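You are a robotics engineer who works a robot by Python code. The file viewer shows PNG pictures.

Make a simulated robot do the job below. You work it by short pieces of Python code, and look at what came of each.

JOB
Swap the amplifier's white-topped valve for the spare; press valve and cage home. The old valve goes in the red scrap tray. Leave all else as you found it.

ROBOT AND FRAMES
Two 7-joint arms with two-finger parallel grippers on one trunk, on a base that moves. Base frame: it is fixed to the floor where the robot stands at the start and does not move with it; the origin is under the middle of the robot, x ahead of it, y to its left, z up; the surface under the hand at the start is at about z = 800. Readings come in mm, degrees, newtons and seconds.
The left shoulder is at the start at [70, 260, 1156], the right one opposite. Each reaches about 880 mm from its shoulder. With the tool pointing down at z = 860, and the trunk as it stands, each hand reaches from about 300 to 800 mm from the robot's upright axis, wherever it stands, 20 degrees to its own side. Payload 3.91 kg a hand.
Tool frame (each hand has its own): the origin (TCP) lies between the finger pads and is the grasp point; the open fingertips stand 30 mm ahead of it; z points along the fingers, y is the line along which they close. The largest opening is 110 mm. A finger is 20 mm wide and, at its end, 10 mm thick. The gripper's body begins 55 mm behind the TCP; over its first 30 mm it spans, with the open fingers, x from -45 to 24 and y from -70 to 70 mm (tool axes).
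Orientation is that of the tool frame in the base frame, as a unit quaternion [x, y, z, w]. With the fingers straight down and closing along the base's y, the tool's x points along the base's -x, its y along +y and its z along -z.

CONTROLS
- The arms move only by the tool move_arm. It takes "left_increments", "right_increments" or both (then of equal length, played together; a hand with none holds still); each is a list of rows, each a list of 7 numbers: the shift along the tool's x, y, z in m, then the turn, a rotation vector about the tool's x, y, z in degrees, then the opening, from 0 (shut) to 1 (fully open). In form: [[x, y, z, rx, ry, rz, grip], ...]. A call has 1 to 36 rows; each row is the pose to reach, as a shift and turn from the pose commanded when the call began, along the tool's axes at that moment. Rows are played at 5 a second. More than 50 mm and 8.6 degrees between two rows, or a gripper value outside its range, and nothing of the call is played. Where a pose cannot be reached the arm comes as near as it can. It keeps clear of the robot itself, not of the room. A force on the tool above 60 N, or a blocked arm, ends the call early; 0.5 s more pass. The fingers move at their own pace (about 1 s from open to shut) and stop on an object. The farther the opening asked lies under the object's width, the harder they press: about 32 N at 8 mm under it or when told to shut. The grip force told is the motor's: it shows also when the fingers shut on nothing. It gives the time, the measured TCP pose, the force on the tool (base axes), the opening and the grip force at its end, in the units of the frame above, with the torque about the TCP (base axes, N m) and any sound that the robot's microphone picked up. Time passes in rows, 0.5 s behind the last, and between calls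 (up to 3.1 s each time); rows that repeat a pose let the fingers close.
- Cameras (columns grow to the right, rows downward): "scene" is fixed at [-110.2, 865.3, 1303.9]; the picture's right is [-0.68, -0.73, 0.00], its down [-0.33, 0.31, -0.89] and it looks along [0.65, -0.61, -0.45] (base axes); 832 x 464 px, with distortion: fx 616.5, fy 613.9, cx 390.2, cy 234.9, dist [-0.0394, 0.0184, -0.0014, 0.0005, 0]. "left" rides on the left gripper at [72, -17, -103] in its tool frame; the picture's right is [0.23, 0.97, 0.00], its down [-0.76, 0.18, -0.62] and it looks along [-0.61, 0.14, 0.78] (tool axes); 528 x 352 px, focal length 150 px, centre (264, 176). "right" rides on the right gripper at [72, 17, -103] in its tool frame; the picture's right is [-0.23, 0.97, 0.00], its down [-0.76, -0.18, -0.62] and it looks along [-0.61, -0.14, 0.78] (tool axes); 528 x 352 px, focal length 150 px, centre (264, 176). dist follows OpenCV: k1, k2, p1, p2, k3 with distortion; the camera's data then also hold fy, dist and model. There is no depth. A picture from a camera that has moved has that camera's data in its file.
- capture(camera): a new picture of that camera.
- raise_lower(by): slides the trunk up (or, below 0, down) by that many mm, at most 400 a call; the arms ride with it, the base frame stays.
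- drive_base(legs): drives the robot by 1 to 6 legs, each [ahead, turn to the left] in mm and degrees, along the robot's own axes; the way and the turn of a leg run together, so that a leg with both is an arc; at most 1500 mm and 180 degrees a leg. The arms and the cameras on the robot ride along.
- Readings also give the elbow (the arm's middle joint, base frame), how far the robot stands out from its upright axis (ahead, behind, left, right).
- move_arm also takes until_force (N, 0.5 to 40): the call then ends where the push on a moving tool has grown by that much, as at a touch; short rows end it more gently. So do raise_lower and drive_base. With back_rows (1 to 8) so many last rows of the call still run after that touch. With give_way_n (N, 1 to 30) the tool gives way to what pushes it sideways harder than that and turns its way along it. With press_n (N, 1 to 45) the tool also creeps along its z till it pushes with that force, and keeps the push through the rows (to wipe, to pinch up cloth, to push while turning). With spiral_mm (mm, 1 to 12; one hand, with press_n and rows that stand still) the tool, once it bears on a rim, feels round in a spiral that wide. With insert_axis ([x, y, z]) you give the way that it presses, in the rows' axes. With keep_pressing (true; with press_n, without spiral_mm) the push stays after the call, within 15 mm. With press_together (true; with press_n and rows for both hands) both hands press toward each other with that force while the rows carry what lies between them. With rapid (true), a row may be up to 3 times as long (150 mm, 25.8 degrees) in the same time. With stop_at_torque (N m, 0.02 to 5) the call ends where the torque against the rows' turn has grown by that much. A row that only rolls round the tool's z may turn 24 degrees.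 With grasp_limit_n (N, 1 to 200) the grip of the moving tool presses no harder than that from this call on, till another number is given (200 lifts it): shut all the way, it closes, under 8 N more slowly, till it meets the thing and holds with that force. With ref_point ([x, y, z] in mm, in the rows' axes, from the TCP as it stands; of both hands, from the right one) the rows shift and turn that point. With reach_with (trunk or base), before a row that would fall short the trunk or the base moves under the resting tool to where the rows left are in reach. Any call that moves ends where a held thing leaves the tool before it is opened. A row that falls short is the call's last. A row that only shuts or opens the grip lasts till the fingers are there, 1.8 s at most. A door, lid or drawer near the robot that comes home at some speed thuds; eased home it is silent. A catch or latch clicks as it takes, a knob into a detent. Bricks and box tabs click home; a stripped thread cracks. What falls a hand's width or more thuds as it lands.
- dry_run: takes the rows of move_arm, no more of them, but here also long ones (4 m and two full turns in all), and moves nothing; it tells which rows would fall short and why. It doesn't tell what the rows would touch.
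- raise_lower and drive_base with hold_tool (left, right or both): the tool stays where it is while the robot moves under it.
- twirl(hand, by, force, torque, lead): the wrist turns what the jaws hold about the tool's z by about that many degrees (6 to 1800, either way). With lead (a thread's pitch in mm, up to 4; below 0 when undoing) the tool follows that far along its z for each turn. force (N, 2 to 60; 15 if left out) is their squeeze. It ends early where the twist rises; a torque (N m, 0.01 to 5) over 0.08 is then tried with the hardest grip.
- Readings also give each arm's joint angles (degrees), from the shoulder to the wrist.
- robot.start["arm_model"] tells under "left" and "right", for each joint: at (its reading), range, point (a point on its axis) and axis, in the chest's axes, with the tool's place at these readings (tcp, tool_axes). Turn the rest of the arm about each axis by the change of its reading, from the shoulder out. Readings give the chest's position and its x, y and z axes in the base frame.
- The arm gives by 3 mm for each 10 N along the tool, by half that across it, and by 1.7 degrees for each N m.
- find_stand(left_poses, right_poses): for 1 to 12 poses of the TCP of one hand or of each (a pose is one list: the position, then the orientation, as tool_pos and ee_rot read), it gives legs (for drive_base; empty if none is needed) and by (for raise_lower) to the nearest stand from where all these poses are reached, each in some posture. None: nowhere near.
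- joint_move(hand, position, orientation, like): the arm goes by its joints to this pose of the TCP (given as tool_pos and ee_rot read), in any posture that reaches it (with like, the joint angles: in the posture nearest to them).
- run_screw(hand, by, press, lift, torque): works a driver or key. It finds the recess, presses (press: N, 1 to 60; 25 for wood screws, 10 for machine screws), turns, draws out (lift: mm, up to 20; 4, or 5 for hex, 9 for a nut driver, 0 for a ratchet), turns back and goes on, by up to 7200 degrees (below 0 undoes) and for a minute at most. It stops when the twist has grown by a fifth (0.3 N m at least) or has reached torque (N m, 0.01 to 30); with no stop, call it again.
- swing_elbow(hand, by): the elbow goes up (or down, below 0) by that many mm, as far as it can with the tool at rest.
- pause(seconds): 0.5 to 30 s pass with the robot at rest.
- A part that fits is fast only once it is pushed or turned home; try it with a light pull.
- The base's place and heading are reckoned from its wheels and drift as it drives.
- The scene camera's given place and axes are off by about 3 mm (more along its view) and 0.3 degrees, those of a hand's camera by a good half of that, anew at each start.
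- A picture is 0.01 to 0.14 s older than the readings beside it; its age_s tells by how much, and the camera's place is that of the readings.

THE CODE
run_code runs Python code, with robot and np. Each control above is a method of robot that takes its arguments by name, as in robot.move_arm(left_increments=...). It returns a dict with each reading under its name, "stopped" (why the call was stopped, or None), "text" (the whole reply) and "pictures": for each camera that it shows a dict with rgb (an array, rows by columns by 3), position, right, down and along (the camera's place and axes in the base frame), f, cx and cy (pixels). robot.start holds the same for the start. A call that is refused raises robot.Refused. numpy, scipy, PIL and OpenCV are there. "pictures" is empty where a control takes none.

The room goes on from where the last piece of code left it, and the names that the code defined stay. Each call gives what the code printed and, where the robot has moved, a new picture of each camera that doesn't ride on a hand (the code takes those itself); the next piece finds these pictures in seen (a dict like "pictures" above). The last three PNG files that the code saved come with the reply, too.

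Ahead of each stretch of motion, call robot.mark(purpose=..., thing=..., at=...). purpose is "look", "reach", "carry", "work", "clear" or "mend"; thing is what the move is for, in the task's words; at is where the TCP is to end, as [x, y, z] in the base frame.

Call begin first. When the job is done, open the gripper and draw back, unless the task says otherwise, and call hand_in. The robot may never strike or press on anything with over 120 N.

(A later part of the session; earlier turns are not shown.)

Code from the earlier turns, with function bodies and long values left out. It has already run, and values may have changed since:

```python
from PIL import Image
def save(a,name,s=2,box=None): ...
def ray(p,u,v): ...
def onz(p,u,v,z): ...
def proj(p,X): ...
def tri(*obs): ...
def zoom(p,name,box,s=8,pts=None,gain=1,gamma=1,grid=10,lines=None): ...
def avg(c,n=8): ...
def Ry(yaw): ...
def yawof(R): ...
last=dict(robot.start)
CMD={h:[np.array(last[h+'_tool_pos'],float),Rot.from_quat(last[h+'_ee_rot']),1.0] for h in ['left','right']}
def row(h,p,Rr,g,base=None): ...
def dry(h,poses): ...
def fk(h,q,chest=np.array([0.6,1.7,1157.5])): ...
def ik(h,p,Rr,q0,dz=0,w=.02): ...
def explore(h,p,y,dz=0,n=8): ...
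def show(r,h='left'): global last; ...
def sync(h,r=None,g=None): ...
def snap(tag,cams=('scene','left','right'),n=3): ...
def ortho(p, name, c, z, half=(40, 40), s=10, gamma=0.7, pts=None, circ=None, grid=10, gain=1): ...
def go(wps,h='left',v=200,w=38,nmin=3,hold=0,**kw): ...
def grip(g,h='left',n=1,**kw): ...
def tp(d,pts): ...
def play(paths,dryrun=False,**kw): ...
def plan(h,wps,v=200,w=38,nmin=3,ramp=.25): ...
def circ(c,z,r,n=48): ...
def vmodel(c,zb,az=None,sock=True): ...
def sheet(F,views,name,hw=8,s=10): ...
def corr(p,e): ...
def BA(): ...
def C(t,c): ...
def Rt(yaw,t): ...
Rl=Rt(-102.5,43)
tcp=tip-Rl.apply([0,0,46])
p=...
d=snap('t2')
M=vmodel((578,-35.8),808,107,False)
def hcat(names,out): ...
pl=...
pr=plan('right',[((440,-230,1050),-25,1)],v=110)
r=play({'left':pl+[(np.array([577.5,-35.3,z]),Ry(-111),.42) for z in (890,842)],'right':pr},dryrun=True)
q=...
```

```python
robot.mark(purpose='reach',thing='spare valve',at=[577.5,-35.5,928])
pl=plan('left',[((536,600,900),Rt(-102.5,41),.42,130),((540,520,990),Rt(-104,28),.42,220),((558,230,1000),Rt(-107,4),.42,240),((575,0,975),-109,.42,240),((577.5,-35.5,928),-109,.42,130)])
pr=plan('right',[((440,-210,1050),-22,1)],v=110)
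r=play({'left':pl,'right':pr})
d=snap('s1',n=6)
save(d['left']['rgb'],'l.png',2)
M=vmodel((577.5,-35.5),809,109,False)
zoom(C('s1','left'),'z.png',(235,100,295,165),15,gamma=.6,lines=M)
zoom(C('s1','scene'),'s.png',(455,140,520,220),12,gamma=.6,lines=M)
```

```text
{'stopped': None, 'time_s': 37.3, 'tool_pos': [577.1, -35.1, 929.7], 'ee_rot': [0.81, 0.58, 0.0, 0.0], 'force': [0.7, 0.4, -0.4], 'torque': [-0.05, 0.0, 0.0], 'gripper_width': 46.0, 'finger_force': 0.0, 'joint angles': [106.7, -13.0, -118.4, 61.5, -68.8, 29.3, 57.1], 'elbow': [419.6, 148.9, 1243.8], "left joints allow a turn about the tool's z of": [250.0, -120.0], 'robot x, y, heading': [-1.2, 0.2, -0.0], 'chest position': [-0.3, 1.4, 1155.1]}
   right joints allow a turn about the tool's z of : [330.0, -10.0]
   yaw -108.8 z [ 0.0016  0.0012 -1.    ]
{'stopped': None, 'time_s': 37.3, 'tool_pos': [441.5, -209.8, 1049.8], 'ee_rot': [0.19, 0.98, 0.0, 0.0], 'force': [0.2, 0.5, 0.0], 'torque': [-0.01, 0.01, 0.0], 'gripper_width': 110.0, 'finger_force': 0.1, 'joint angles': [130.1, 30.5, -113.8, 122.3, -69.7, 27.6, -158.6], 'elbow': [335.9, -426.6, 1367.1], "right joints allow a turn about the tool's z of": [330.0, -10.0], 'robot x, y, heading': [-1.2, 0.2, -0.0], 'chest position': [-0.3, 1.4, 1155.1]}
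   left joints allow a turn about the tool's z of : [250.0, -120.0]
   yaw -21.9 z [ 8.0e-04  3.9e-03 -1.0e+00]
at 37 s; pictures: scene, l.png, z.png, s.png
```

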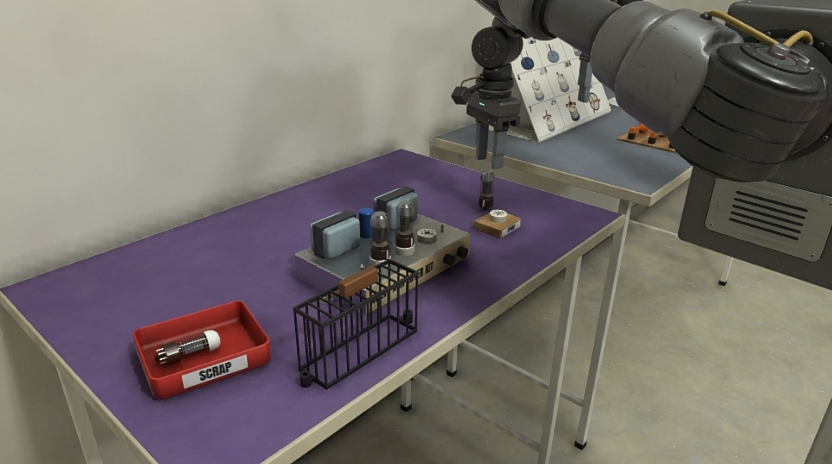

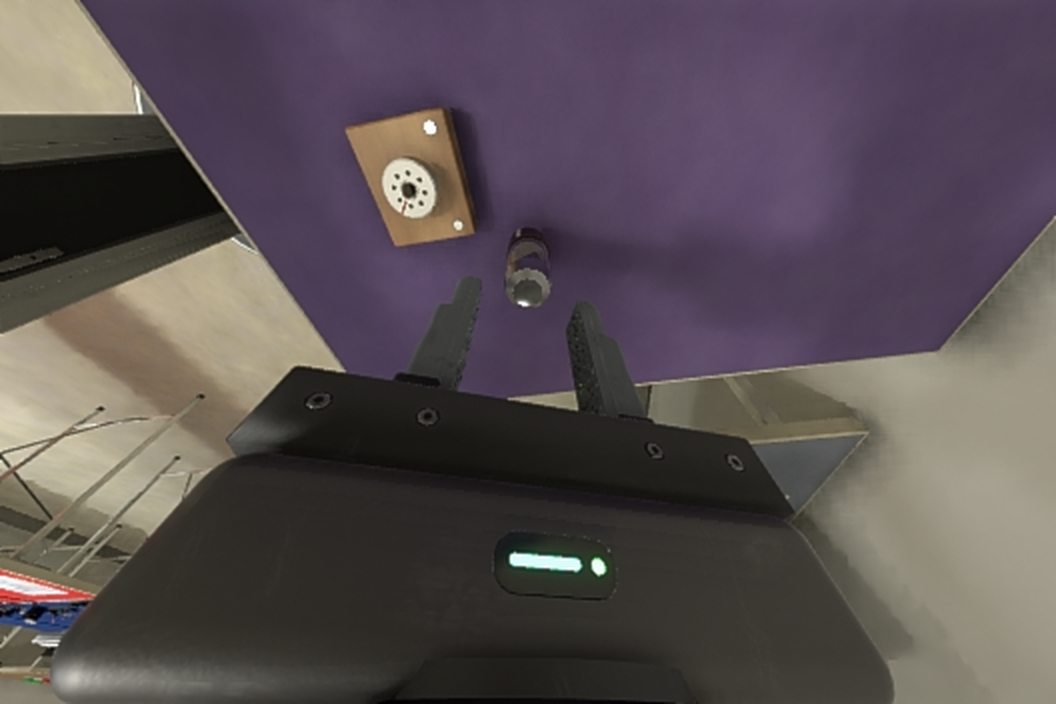

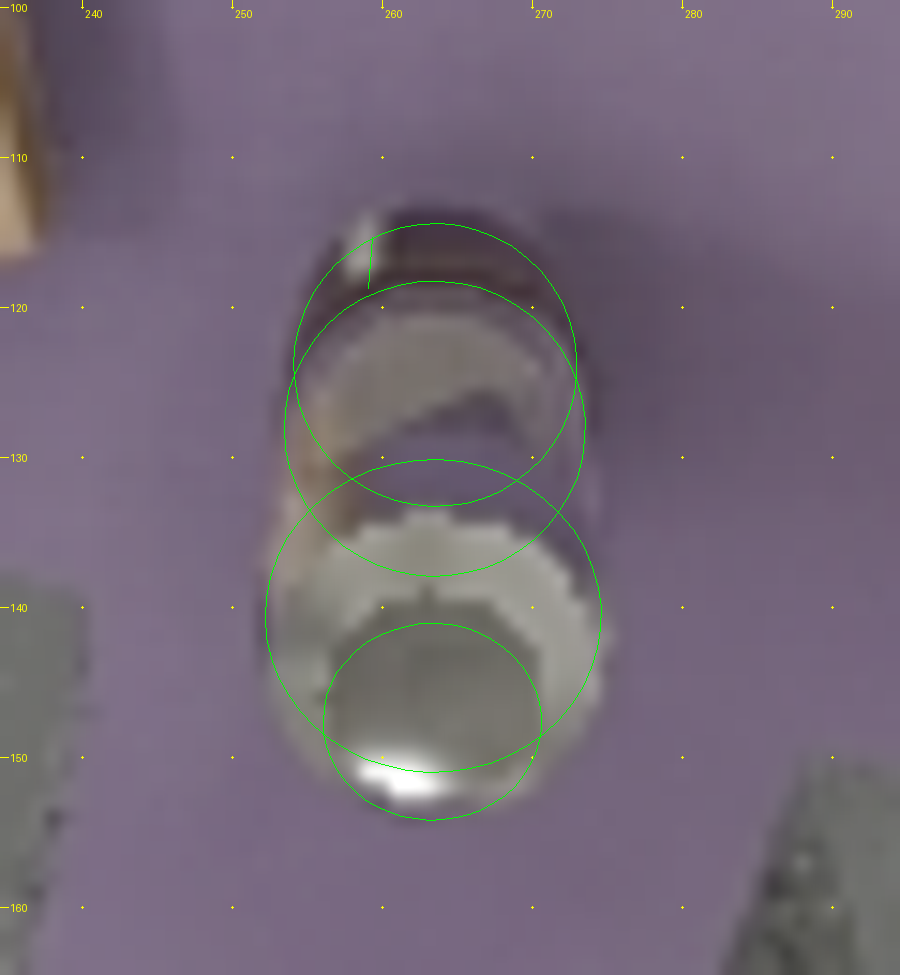

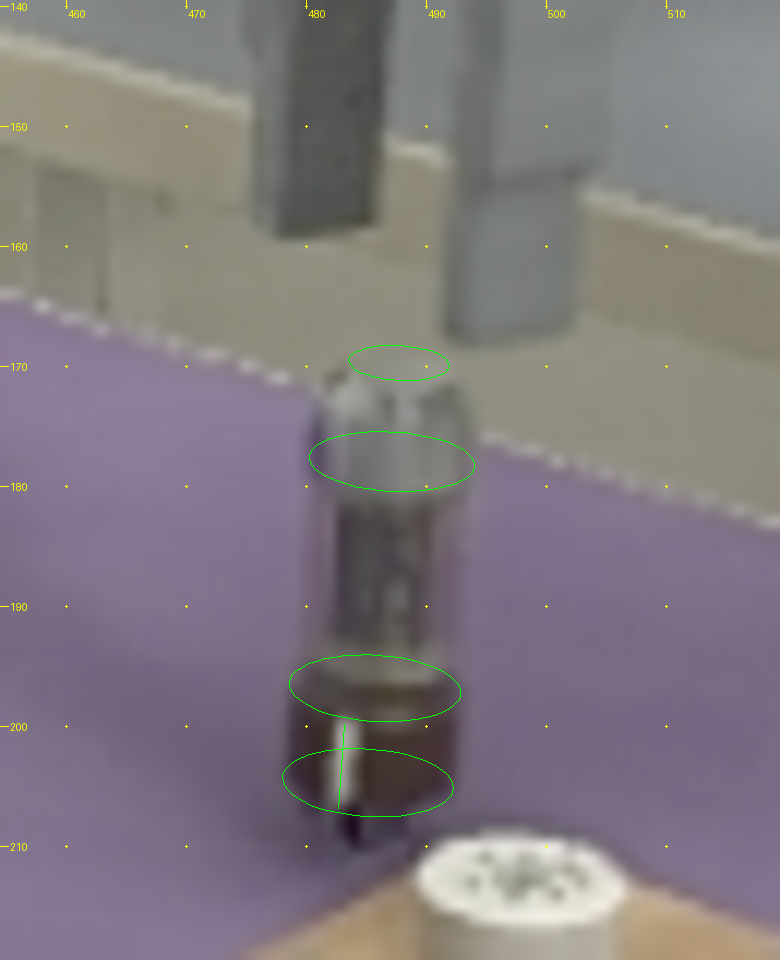

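```python
print('block BR',onz(C('s1','left'),236,117.5,815))
robot.mark(purpose='reach',thing='spare valve',at=[577.9,-35,843])
r=go([((577.9,-35,843),-108.5,.36)],v=70)
d=snap('s2',n=6)
zoom(C('s2','left'),'a.png',(230,125,295,210),12,gamma=.6,grid=5)
zoom(C('v2','left'),'b.png',(230,125,295,210),12,gamma=.6,grid=5)
def hcat(names,out):
    ims=[Image.open(n).copy() for n in names];im=Image.new('RGB',(sum(i.width for i in ims),max(i.height for i in ims)));x=0
    for i in ims: im.paste(i,(x,0));x+=i.width
    im.save(out)
zoom(C('s2','scene'),'s.png',(455,150,520,230),12,gamma=.6)
```

```text
block BR [540.16505957 -20.22883215 815.        ]
{'stopped': None, 'time_s': 39.6, 'tool_pos': [577.7, -34.9, 844.5], 'ee_rot': [0.81, 0.58, -0.0, -0.0], 'force': [0.4, -0.4, 1.3], 'torque': [0.01, -0.01, 0.01], 'gripper_width': 40.2, 'finger_force': 0.2, 'joint angles': [98.2, -14.5, -123.6, 58.6, -62.5, 24.8, 58.2], 'elbow': [430.4, 139.9, 1191.0], "left joints allow a turn about the tool's z of": [250.0, -130.0], 'robot x, y, heading': [-1.2, 0.2, -0.0], 'chest position': [-0.3, 1.4, 1155.3]}
   yaw -108.55 z [-2.8e-03  5.0e-04 -1.0e+00]
at 40 s; pictures: scene, a.png, b.png, s.png
```

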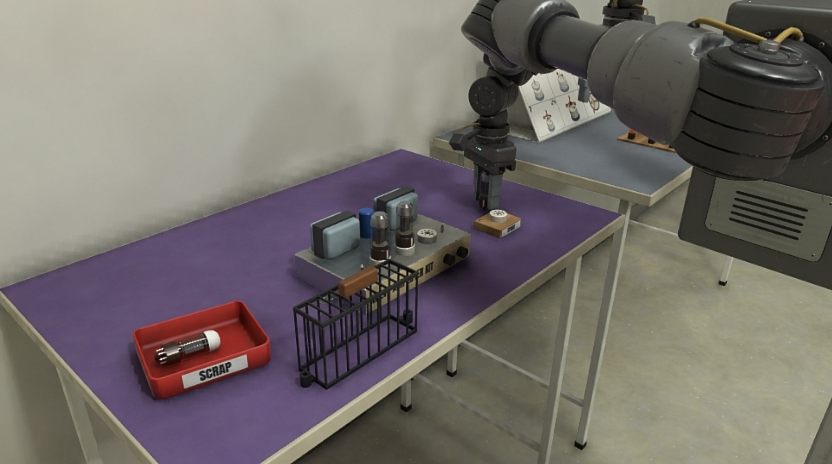

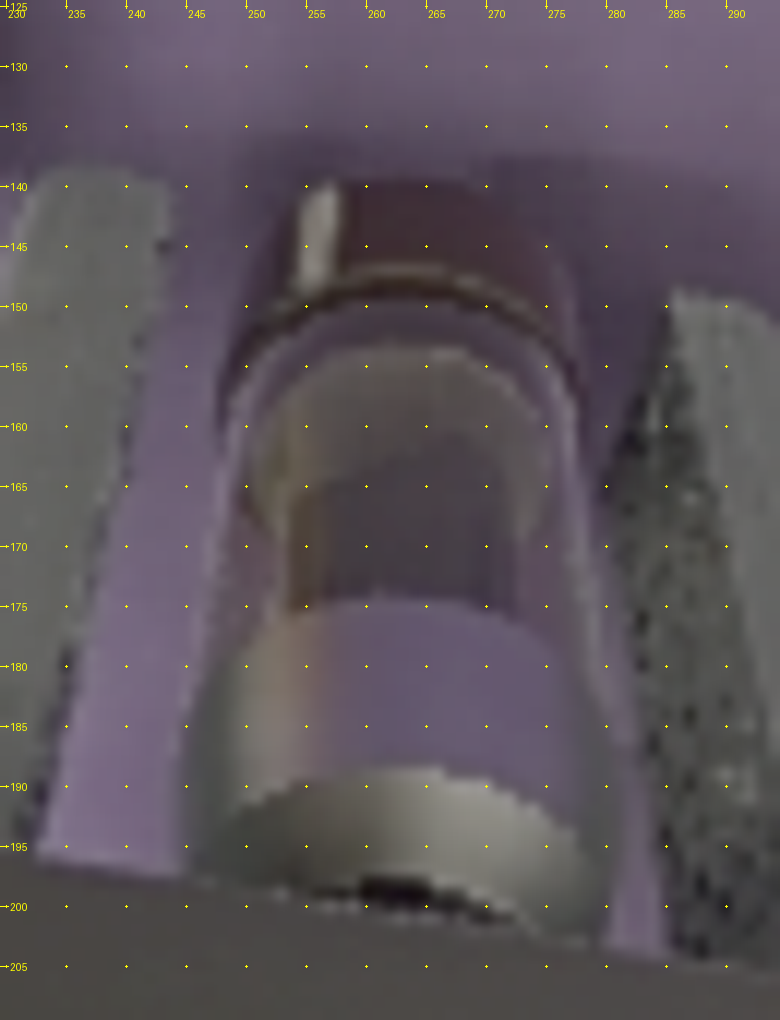

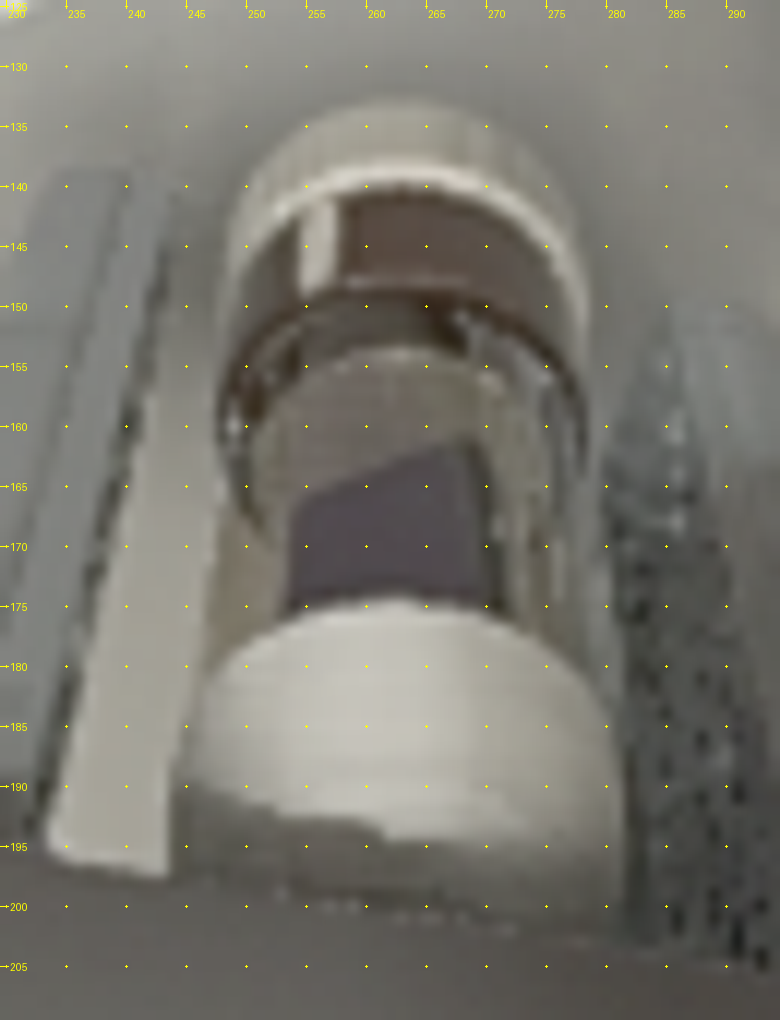

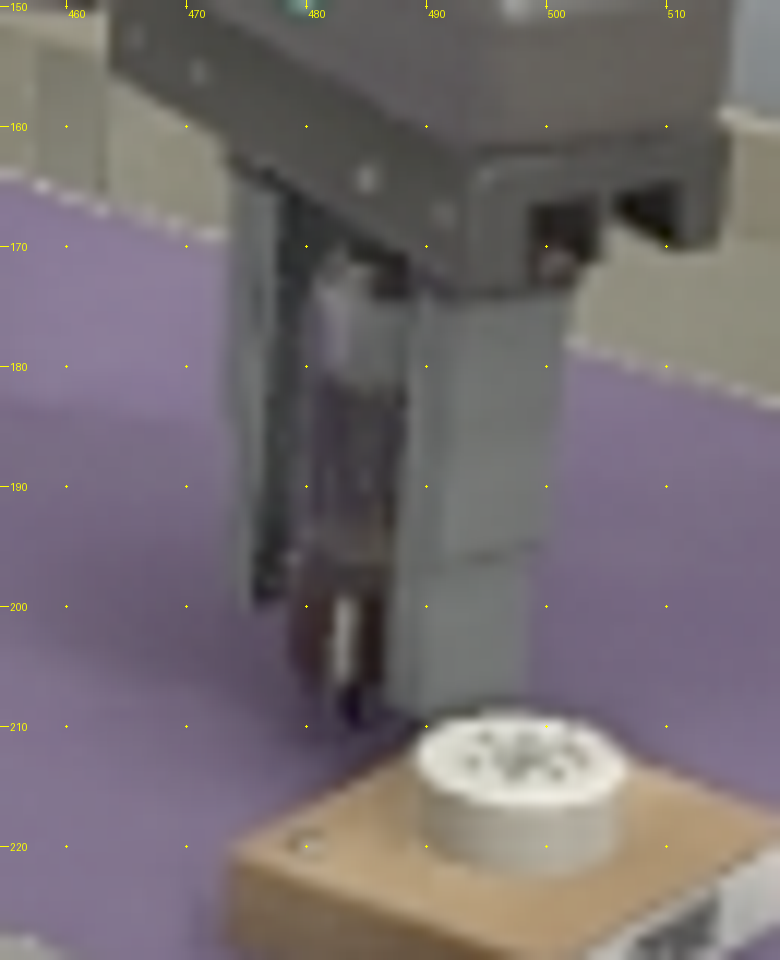

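```python
r=play({'left':[(np.array([578.5,-35,842.3]),Ry(-108.5),g) for g in (.31,.26,0)]})
d=snap('s3',n=6)
zoom(C('s3','left'),'a.png',(235,130,290,205),14,gamma=.55,grid=5)
zoom(C('v4','left'),'b.png',(235,130,290,205),14,gamma=.6,grid=5)
```

```text
{'stopped': None, 'time_s': 41.0, 'tool_pos': [578.2, -35.2, 844.0], 'ee_rot': [0.81, 0.58, 0.0, -0.0], 'force': [-0.3, 0.7, 0.8], 'mean force': [-0.22, 0.13, 0.45], 'torque': [0.01, 0.04, -0.03], 'gripper_width': 28.1, 'finger_force': 31.3, 'joint angles': [98.0, -14.7, -123.7, 58.1, -62.7, 24.9, 58.2], 'elbow': [427.7, 138.6, 1185.5], "left joints allow a turn about the tool's z of": [250.0, -130.0], 'robot x, y, heading': [-1.2, 0.2, -0.0], 'chest position': [-0.3, 1.6, 1155.3]}
   right_mean force : [0.18, 0.16, 0.07]
   yaw -108.39 z [-7.0e-04  4.4e-03 -1.0e+00]
at 41 s; pictures: scene, a.png, b.png
```

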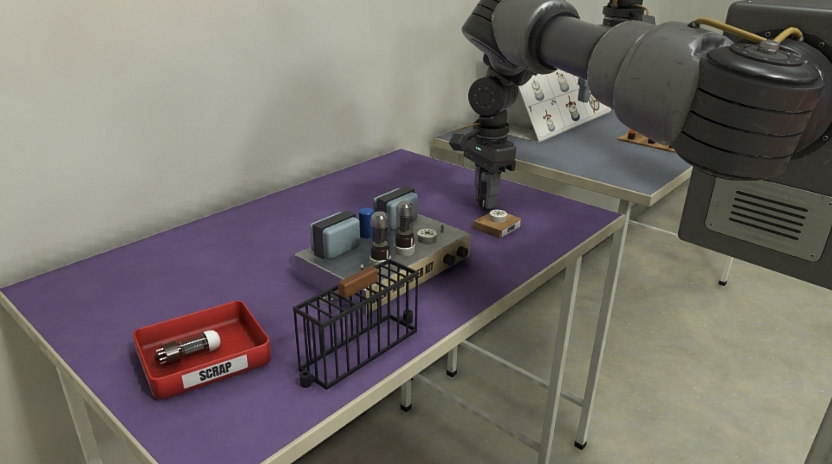

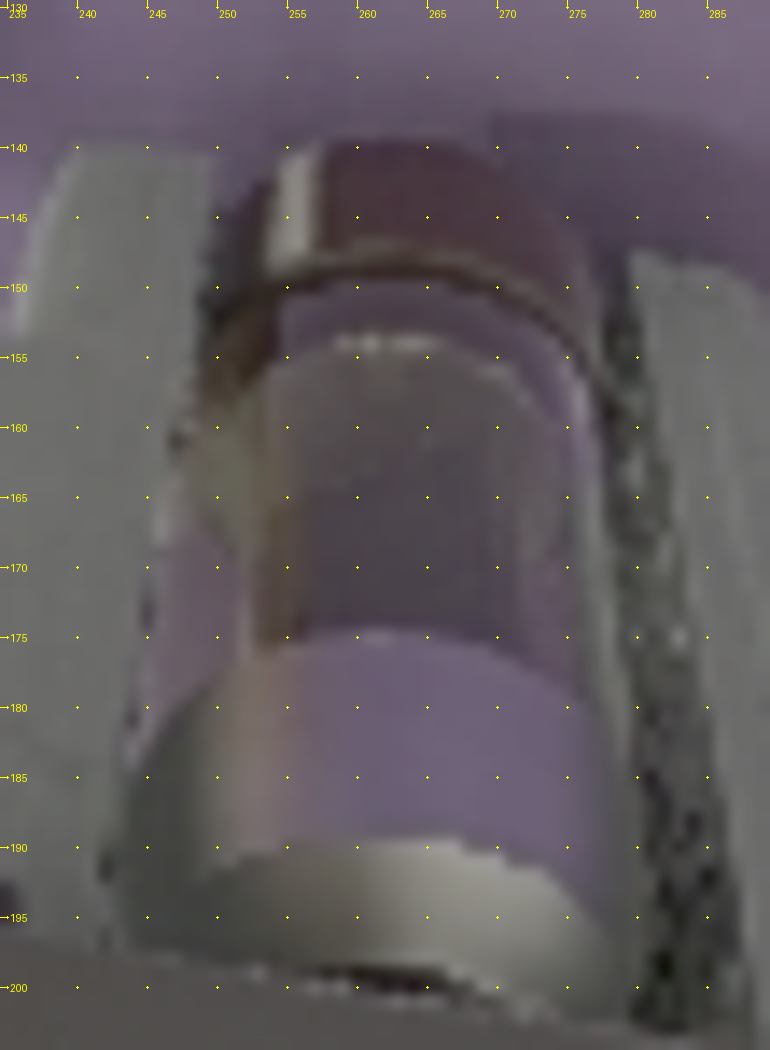

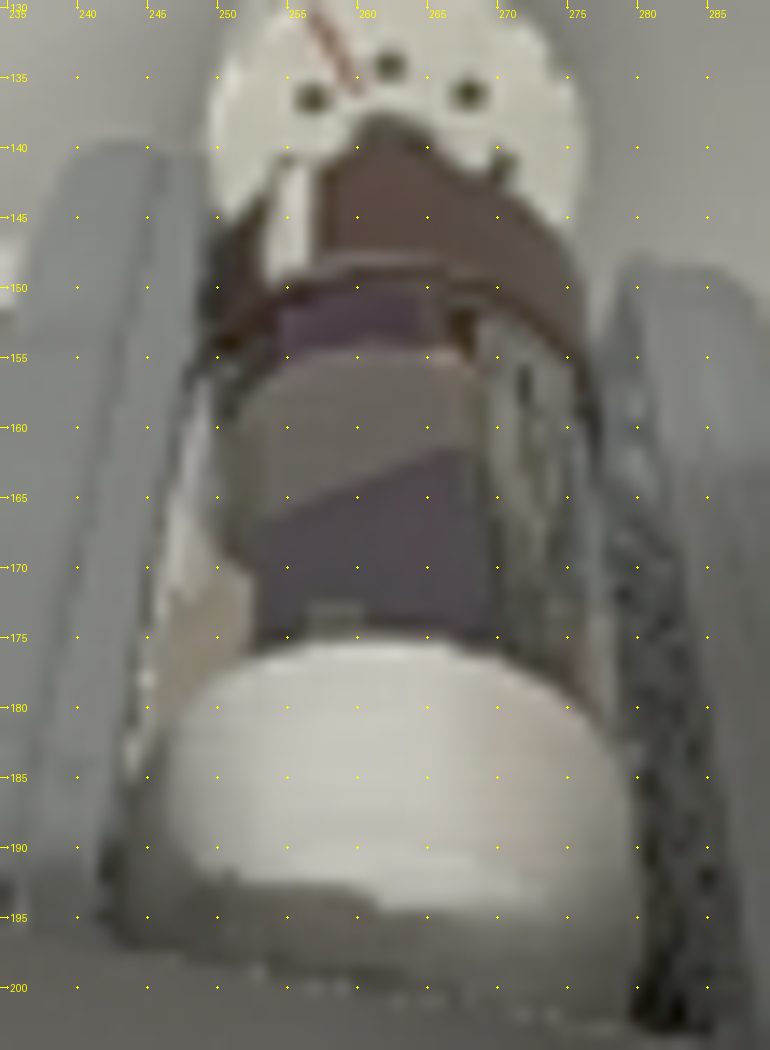

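```python
robot.mark(purpose='carry',thing='spare valve',at=[506,207.5,918])
p=plan('left',[((578.5,-35,885),-105,0,100),((560,10,950),-88,0,150),((514,160,968),-45,0,150),((506,207.5,950),-34,0,120),((506,207.5,918),-34,0,70)])
r=play({'left':p},dryrun=True)
if 'every row' in r['text']:
    r=play({'left':p})
    d=snap('s4',n=6)
    zoom(C('s4','left'),'a.png',(235,120,290,185),14,gamma=.7,grid=5)
    zoom(C('v4','left'),'b.png',(235,120,290,185),14,gamma=.7,grid=5)
    hcat(['a.png','b.png'],'a.png')
    zoom(C('s4','scene'),'s.png',(405,190,450,250),14,gamma=.7,grid=5)
    zoom(C('v4','scene'),'b.png',(405,190,450,250),14,gamma=.7,grid=5)
    hcat(['s.png','b.png'],'s.png')
    save(d['left']['rgb'],'b.png',2)
```

```text
18 rows: every row is in reach
{'stopped': None, 'time_s': 44.9, 'tool_pos': [506.8, 207.9, 919.7], 'ee_rot': [0.29, 0.96, 0.0, 0.0], 'force': [-0.1, 0.2, -0.6], 'torque': [0.02, 0.0, 0.01], 'gripper_width': 28.1, 'finger_force': 31.5, 'joint angles': [110.3, 26.9, -116.8, 108.1, -68.2, 12.0, 135.3], 'elbow': [404.5, 409.3, 1263.6], "left joints allow a turn about the tool's z of": [310.0, -40.0], 'robot x, y, heading': [-1.2, 0.2, -0.0], 'chest position': [-0.2, 1.6, 1155.0]}
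   yaw -33.94 z [ 0.  0. -1.]
at 45 s; pictures: scene, a.png, s.png, b.png
```

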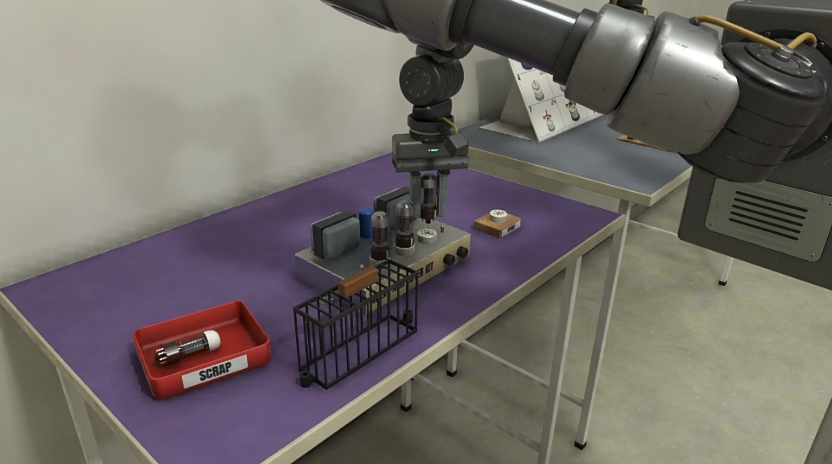

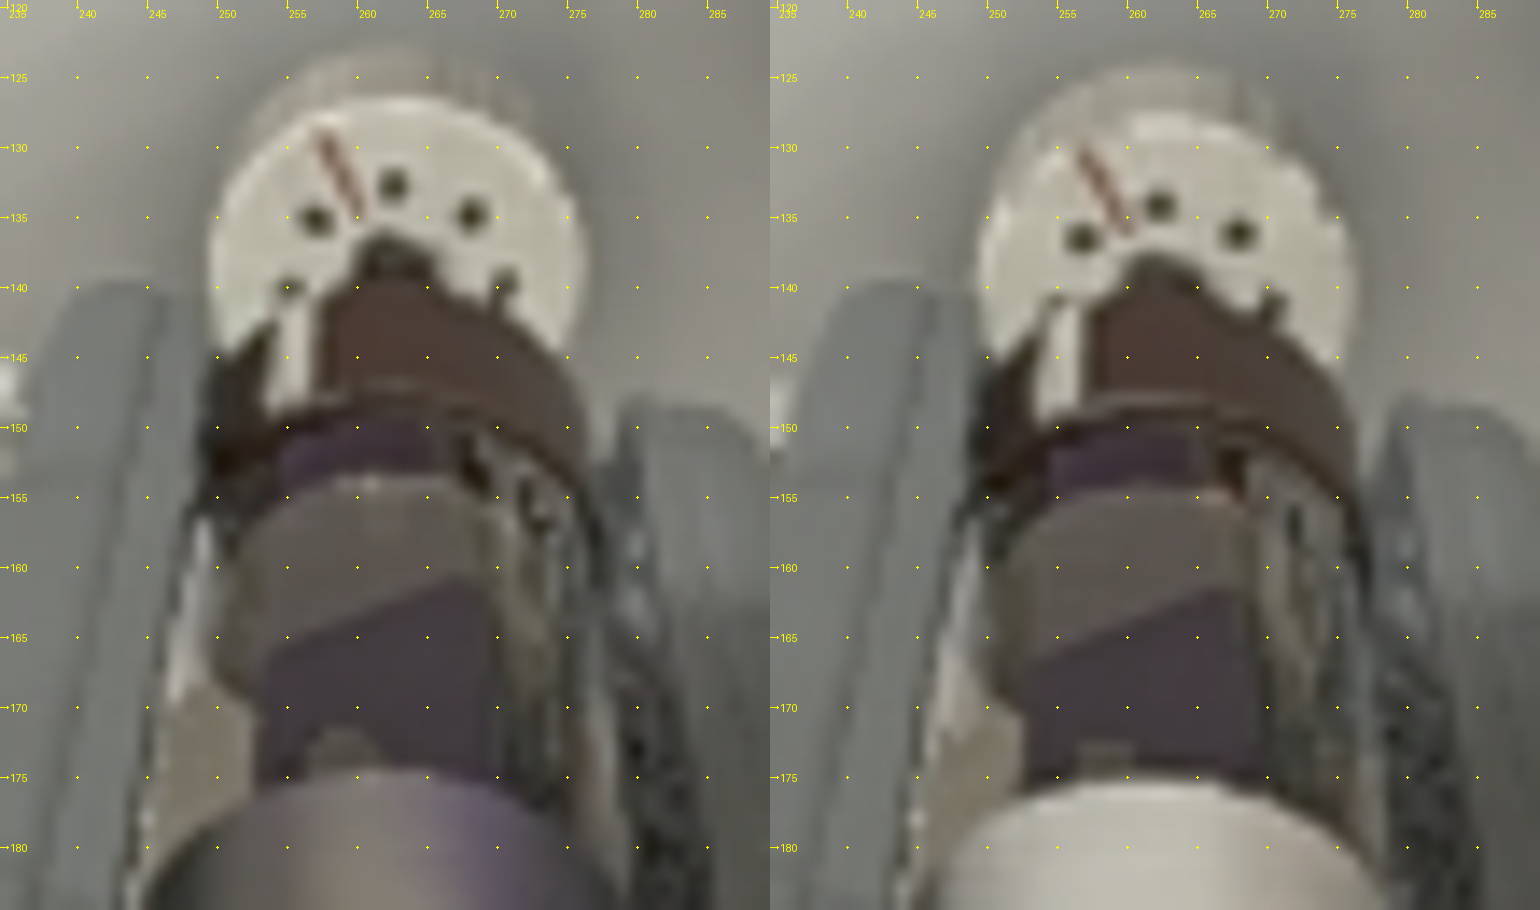

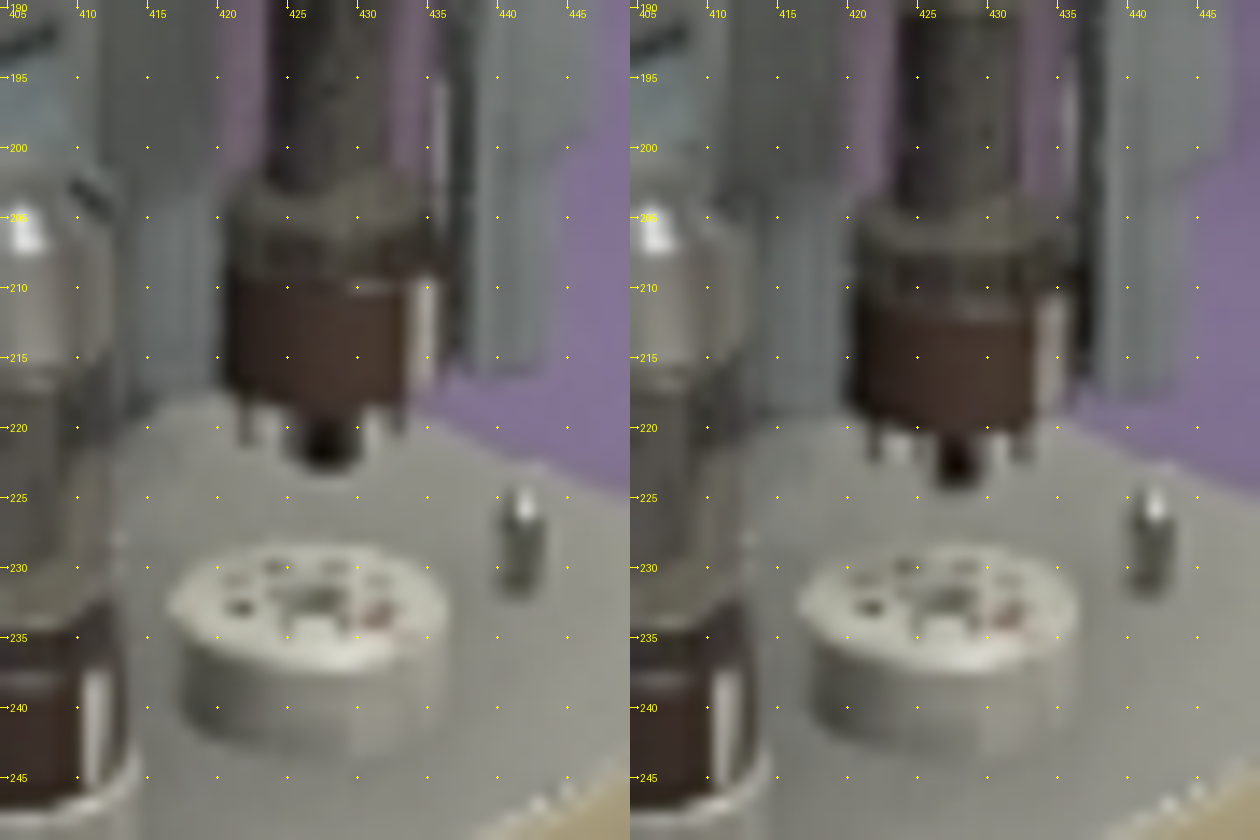

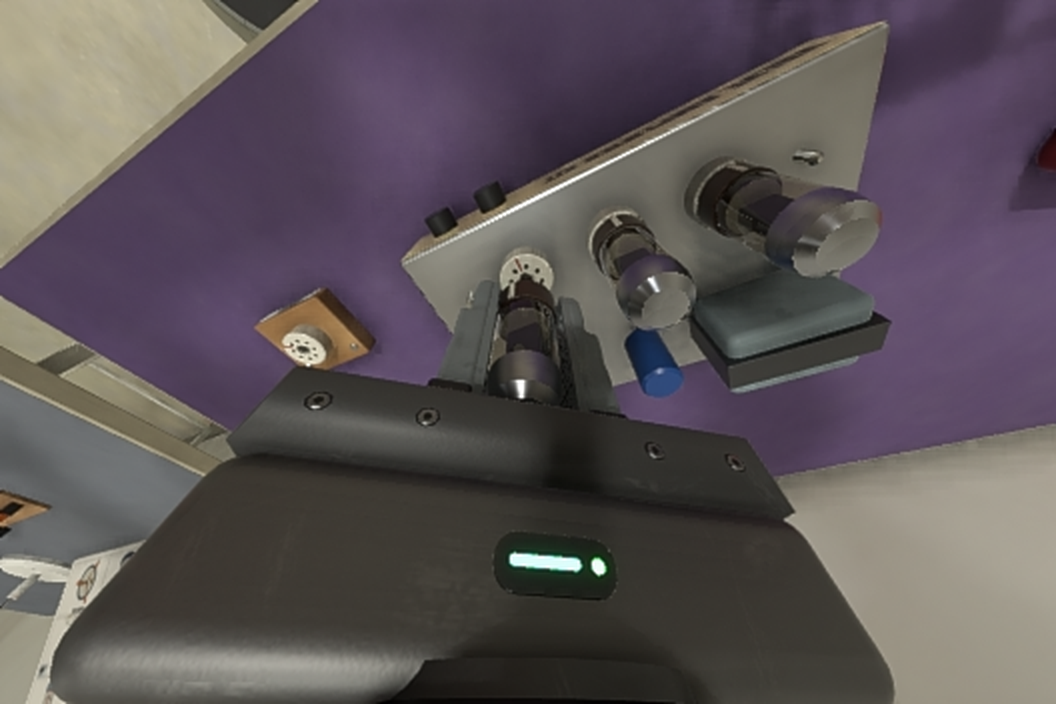

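```python
robot.mark(purpose='work',thing='spare valve',at=[505.8,207.7,889])
r=go([((505.8,207.7,886),-34,0)],v=12,until_force=4)
d=snap('s5',n=6)
def cmp(t,ref):
    zoom(C(t,'left'),'a.png',(235,120,290,185),14,gamma=.7,grid=5)
    zoom(C(ref,'left'),'b.png',(235,120,290,185),14,gamma=.7,grid=5)
    hcat(['a.png','b.png'],'a.png')
    zoom(C(t,'scene'),'/tmp/s.png',(395,180,450,260),12,gamma=.7,grid=5)
    zoom(C(ref,'scene'),'b.png',(395,180,450,260),12,gamma=.7,grid=5)
    hcat(['/tmp/s.png','b.png'],'b.png')
cmp('s5','v3')
```

```text
{'stopped': "stopped in row 12 (left hand): the force on the tool changed by as much as was asked; the commanded pose now lies on the row's line, as far along as the tool got", 'time_s': 47.9, 'tool_pos': [506.3, 207.0, 898.0], 'ee_rot': [0.29, 0.96, 0.0, -0.0], 'force': [0.2, 0.8, 0.0], 'torque': [0.02, -0.02, -0.17], 'gripper_width': 28.1, 'finger_force': 31.7, 'joint angles': [107.8, 26.7, -117.3, 107.4, -67.3, 9.5, 134.6], 'elbow': [406.2, 404.0, 1246.1], "left joints allow a turn about the tool's z of": [310.0, -40.0], 'robot x, y, heading': [-1.2, 0.2, -0.0], 'chest position': [-0.4, 1.6, 1155.0]}
   stopped in row 12 (left hand) : the force on the tool changed by as much as was asked; the commanded pose now lies on the row's line, as far along as the tool got
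   yaw -34.19 z [-7.0e-04  4.4e-03 -1.0e+00]
at 48 s; pictures: scene, a.png, s.png, b.png
```

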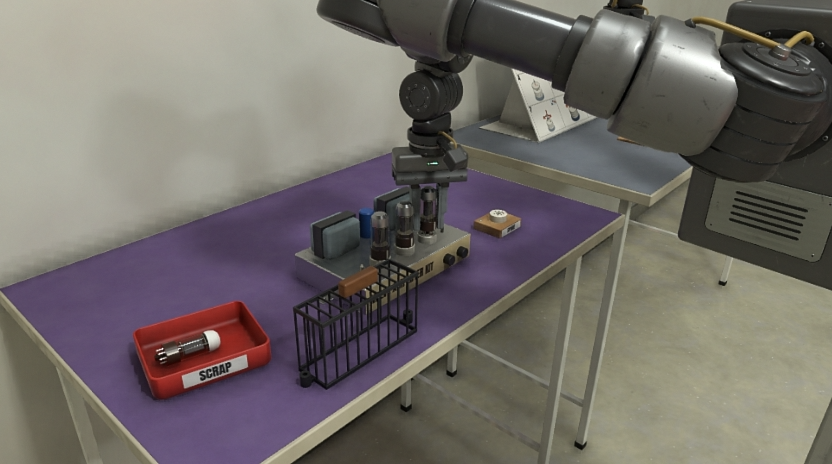

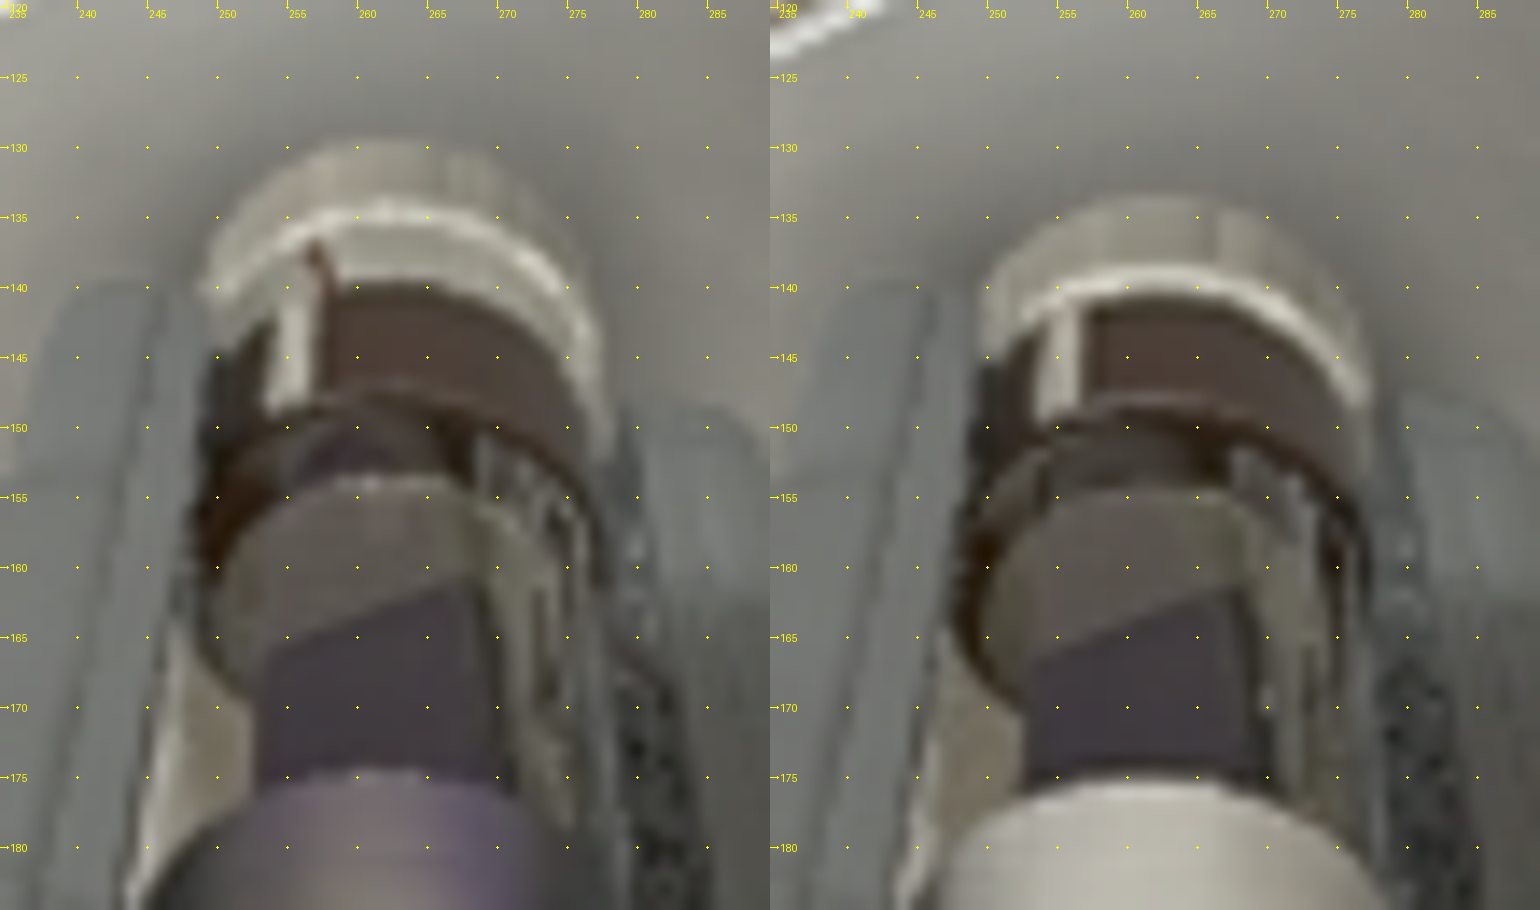

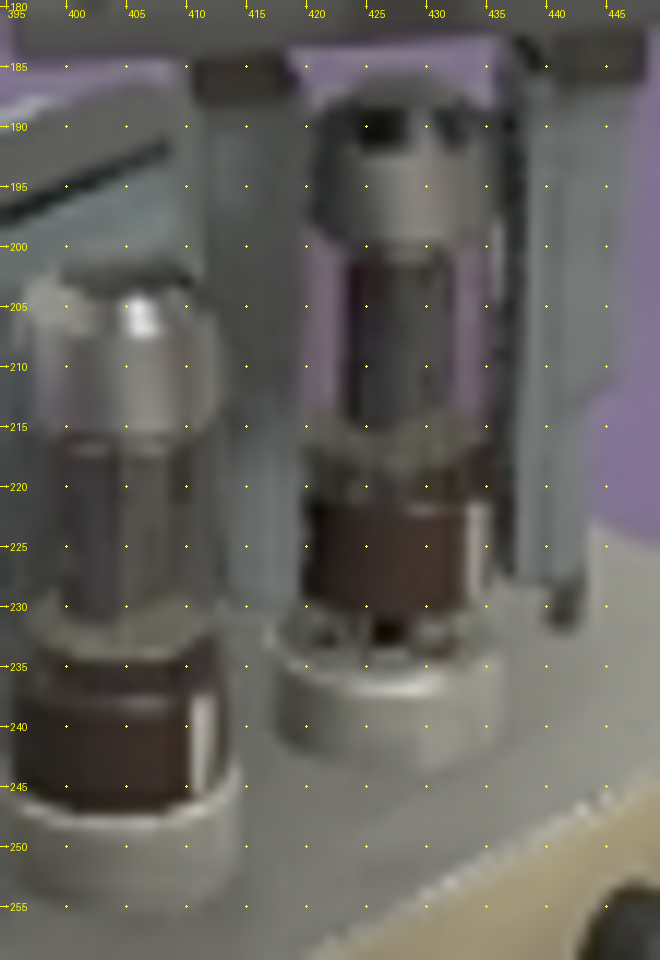

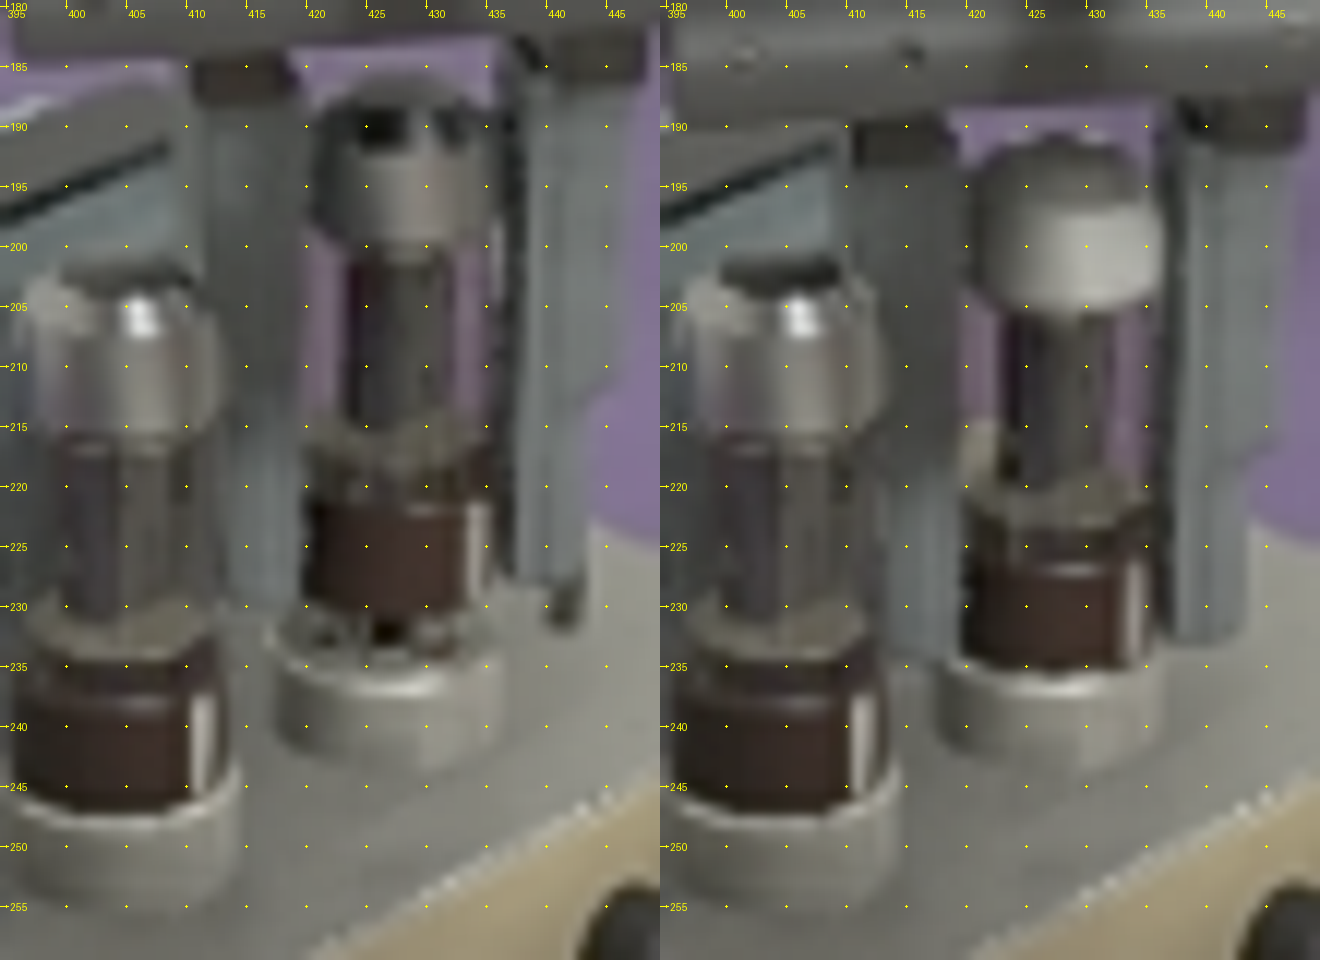

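```python
r=go([((505.8,207.8,877),-34.4,0)],v=8,until_force=28)
d=snap('s6',n=6)
cmp('s6','v3')
print(CMD['left'][0])
```

```text
{'stopped': None, 'time_s': 51.2, 'tool_pos': [505.6, 206.1, 888.6], 'ee_rot': [0.29, 0.96, 0.0, 0.0], 'force': [0.7, 2.2, 26.8], 'torque': [0.09, 0.04, -0.03], 'gripper_width': 28.1, 'finger_force': 31.4, 'joint angles': [106.3, 26.9, -117.4, 106.9, -66.7, 8.1, 134.0], 'elbow': [411.2, 406.2, 1240.1], "left joints allow a turn about the tool's z of": [310.0, -40.0], 'robot x, y, heading': [-1.2, 0.2, -0.0], 'chest position': [-2.8, -0.2, 1154.8]}
   heard : snap
   yaw -34.19 z [ 0.0076 -0.0024 -1.    ]
[505.8 207.8 877. ]
at 51 s; pictures: scene, a.png, s.png, b.png
```

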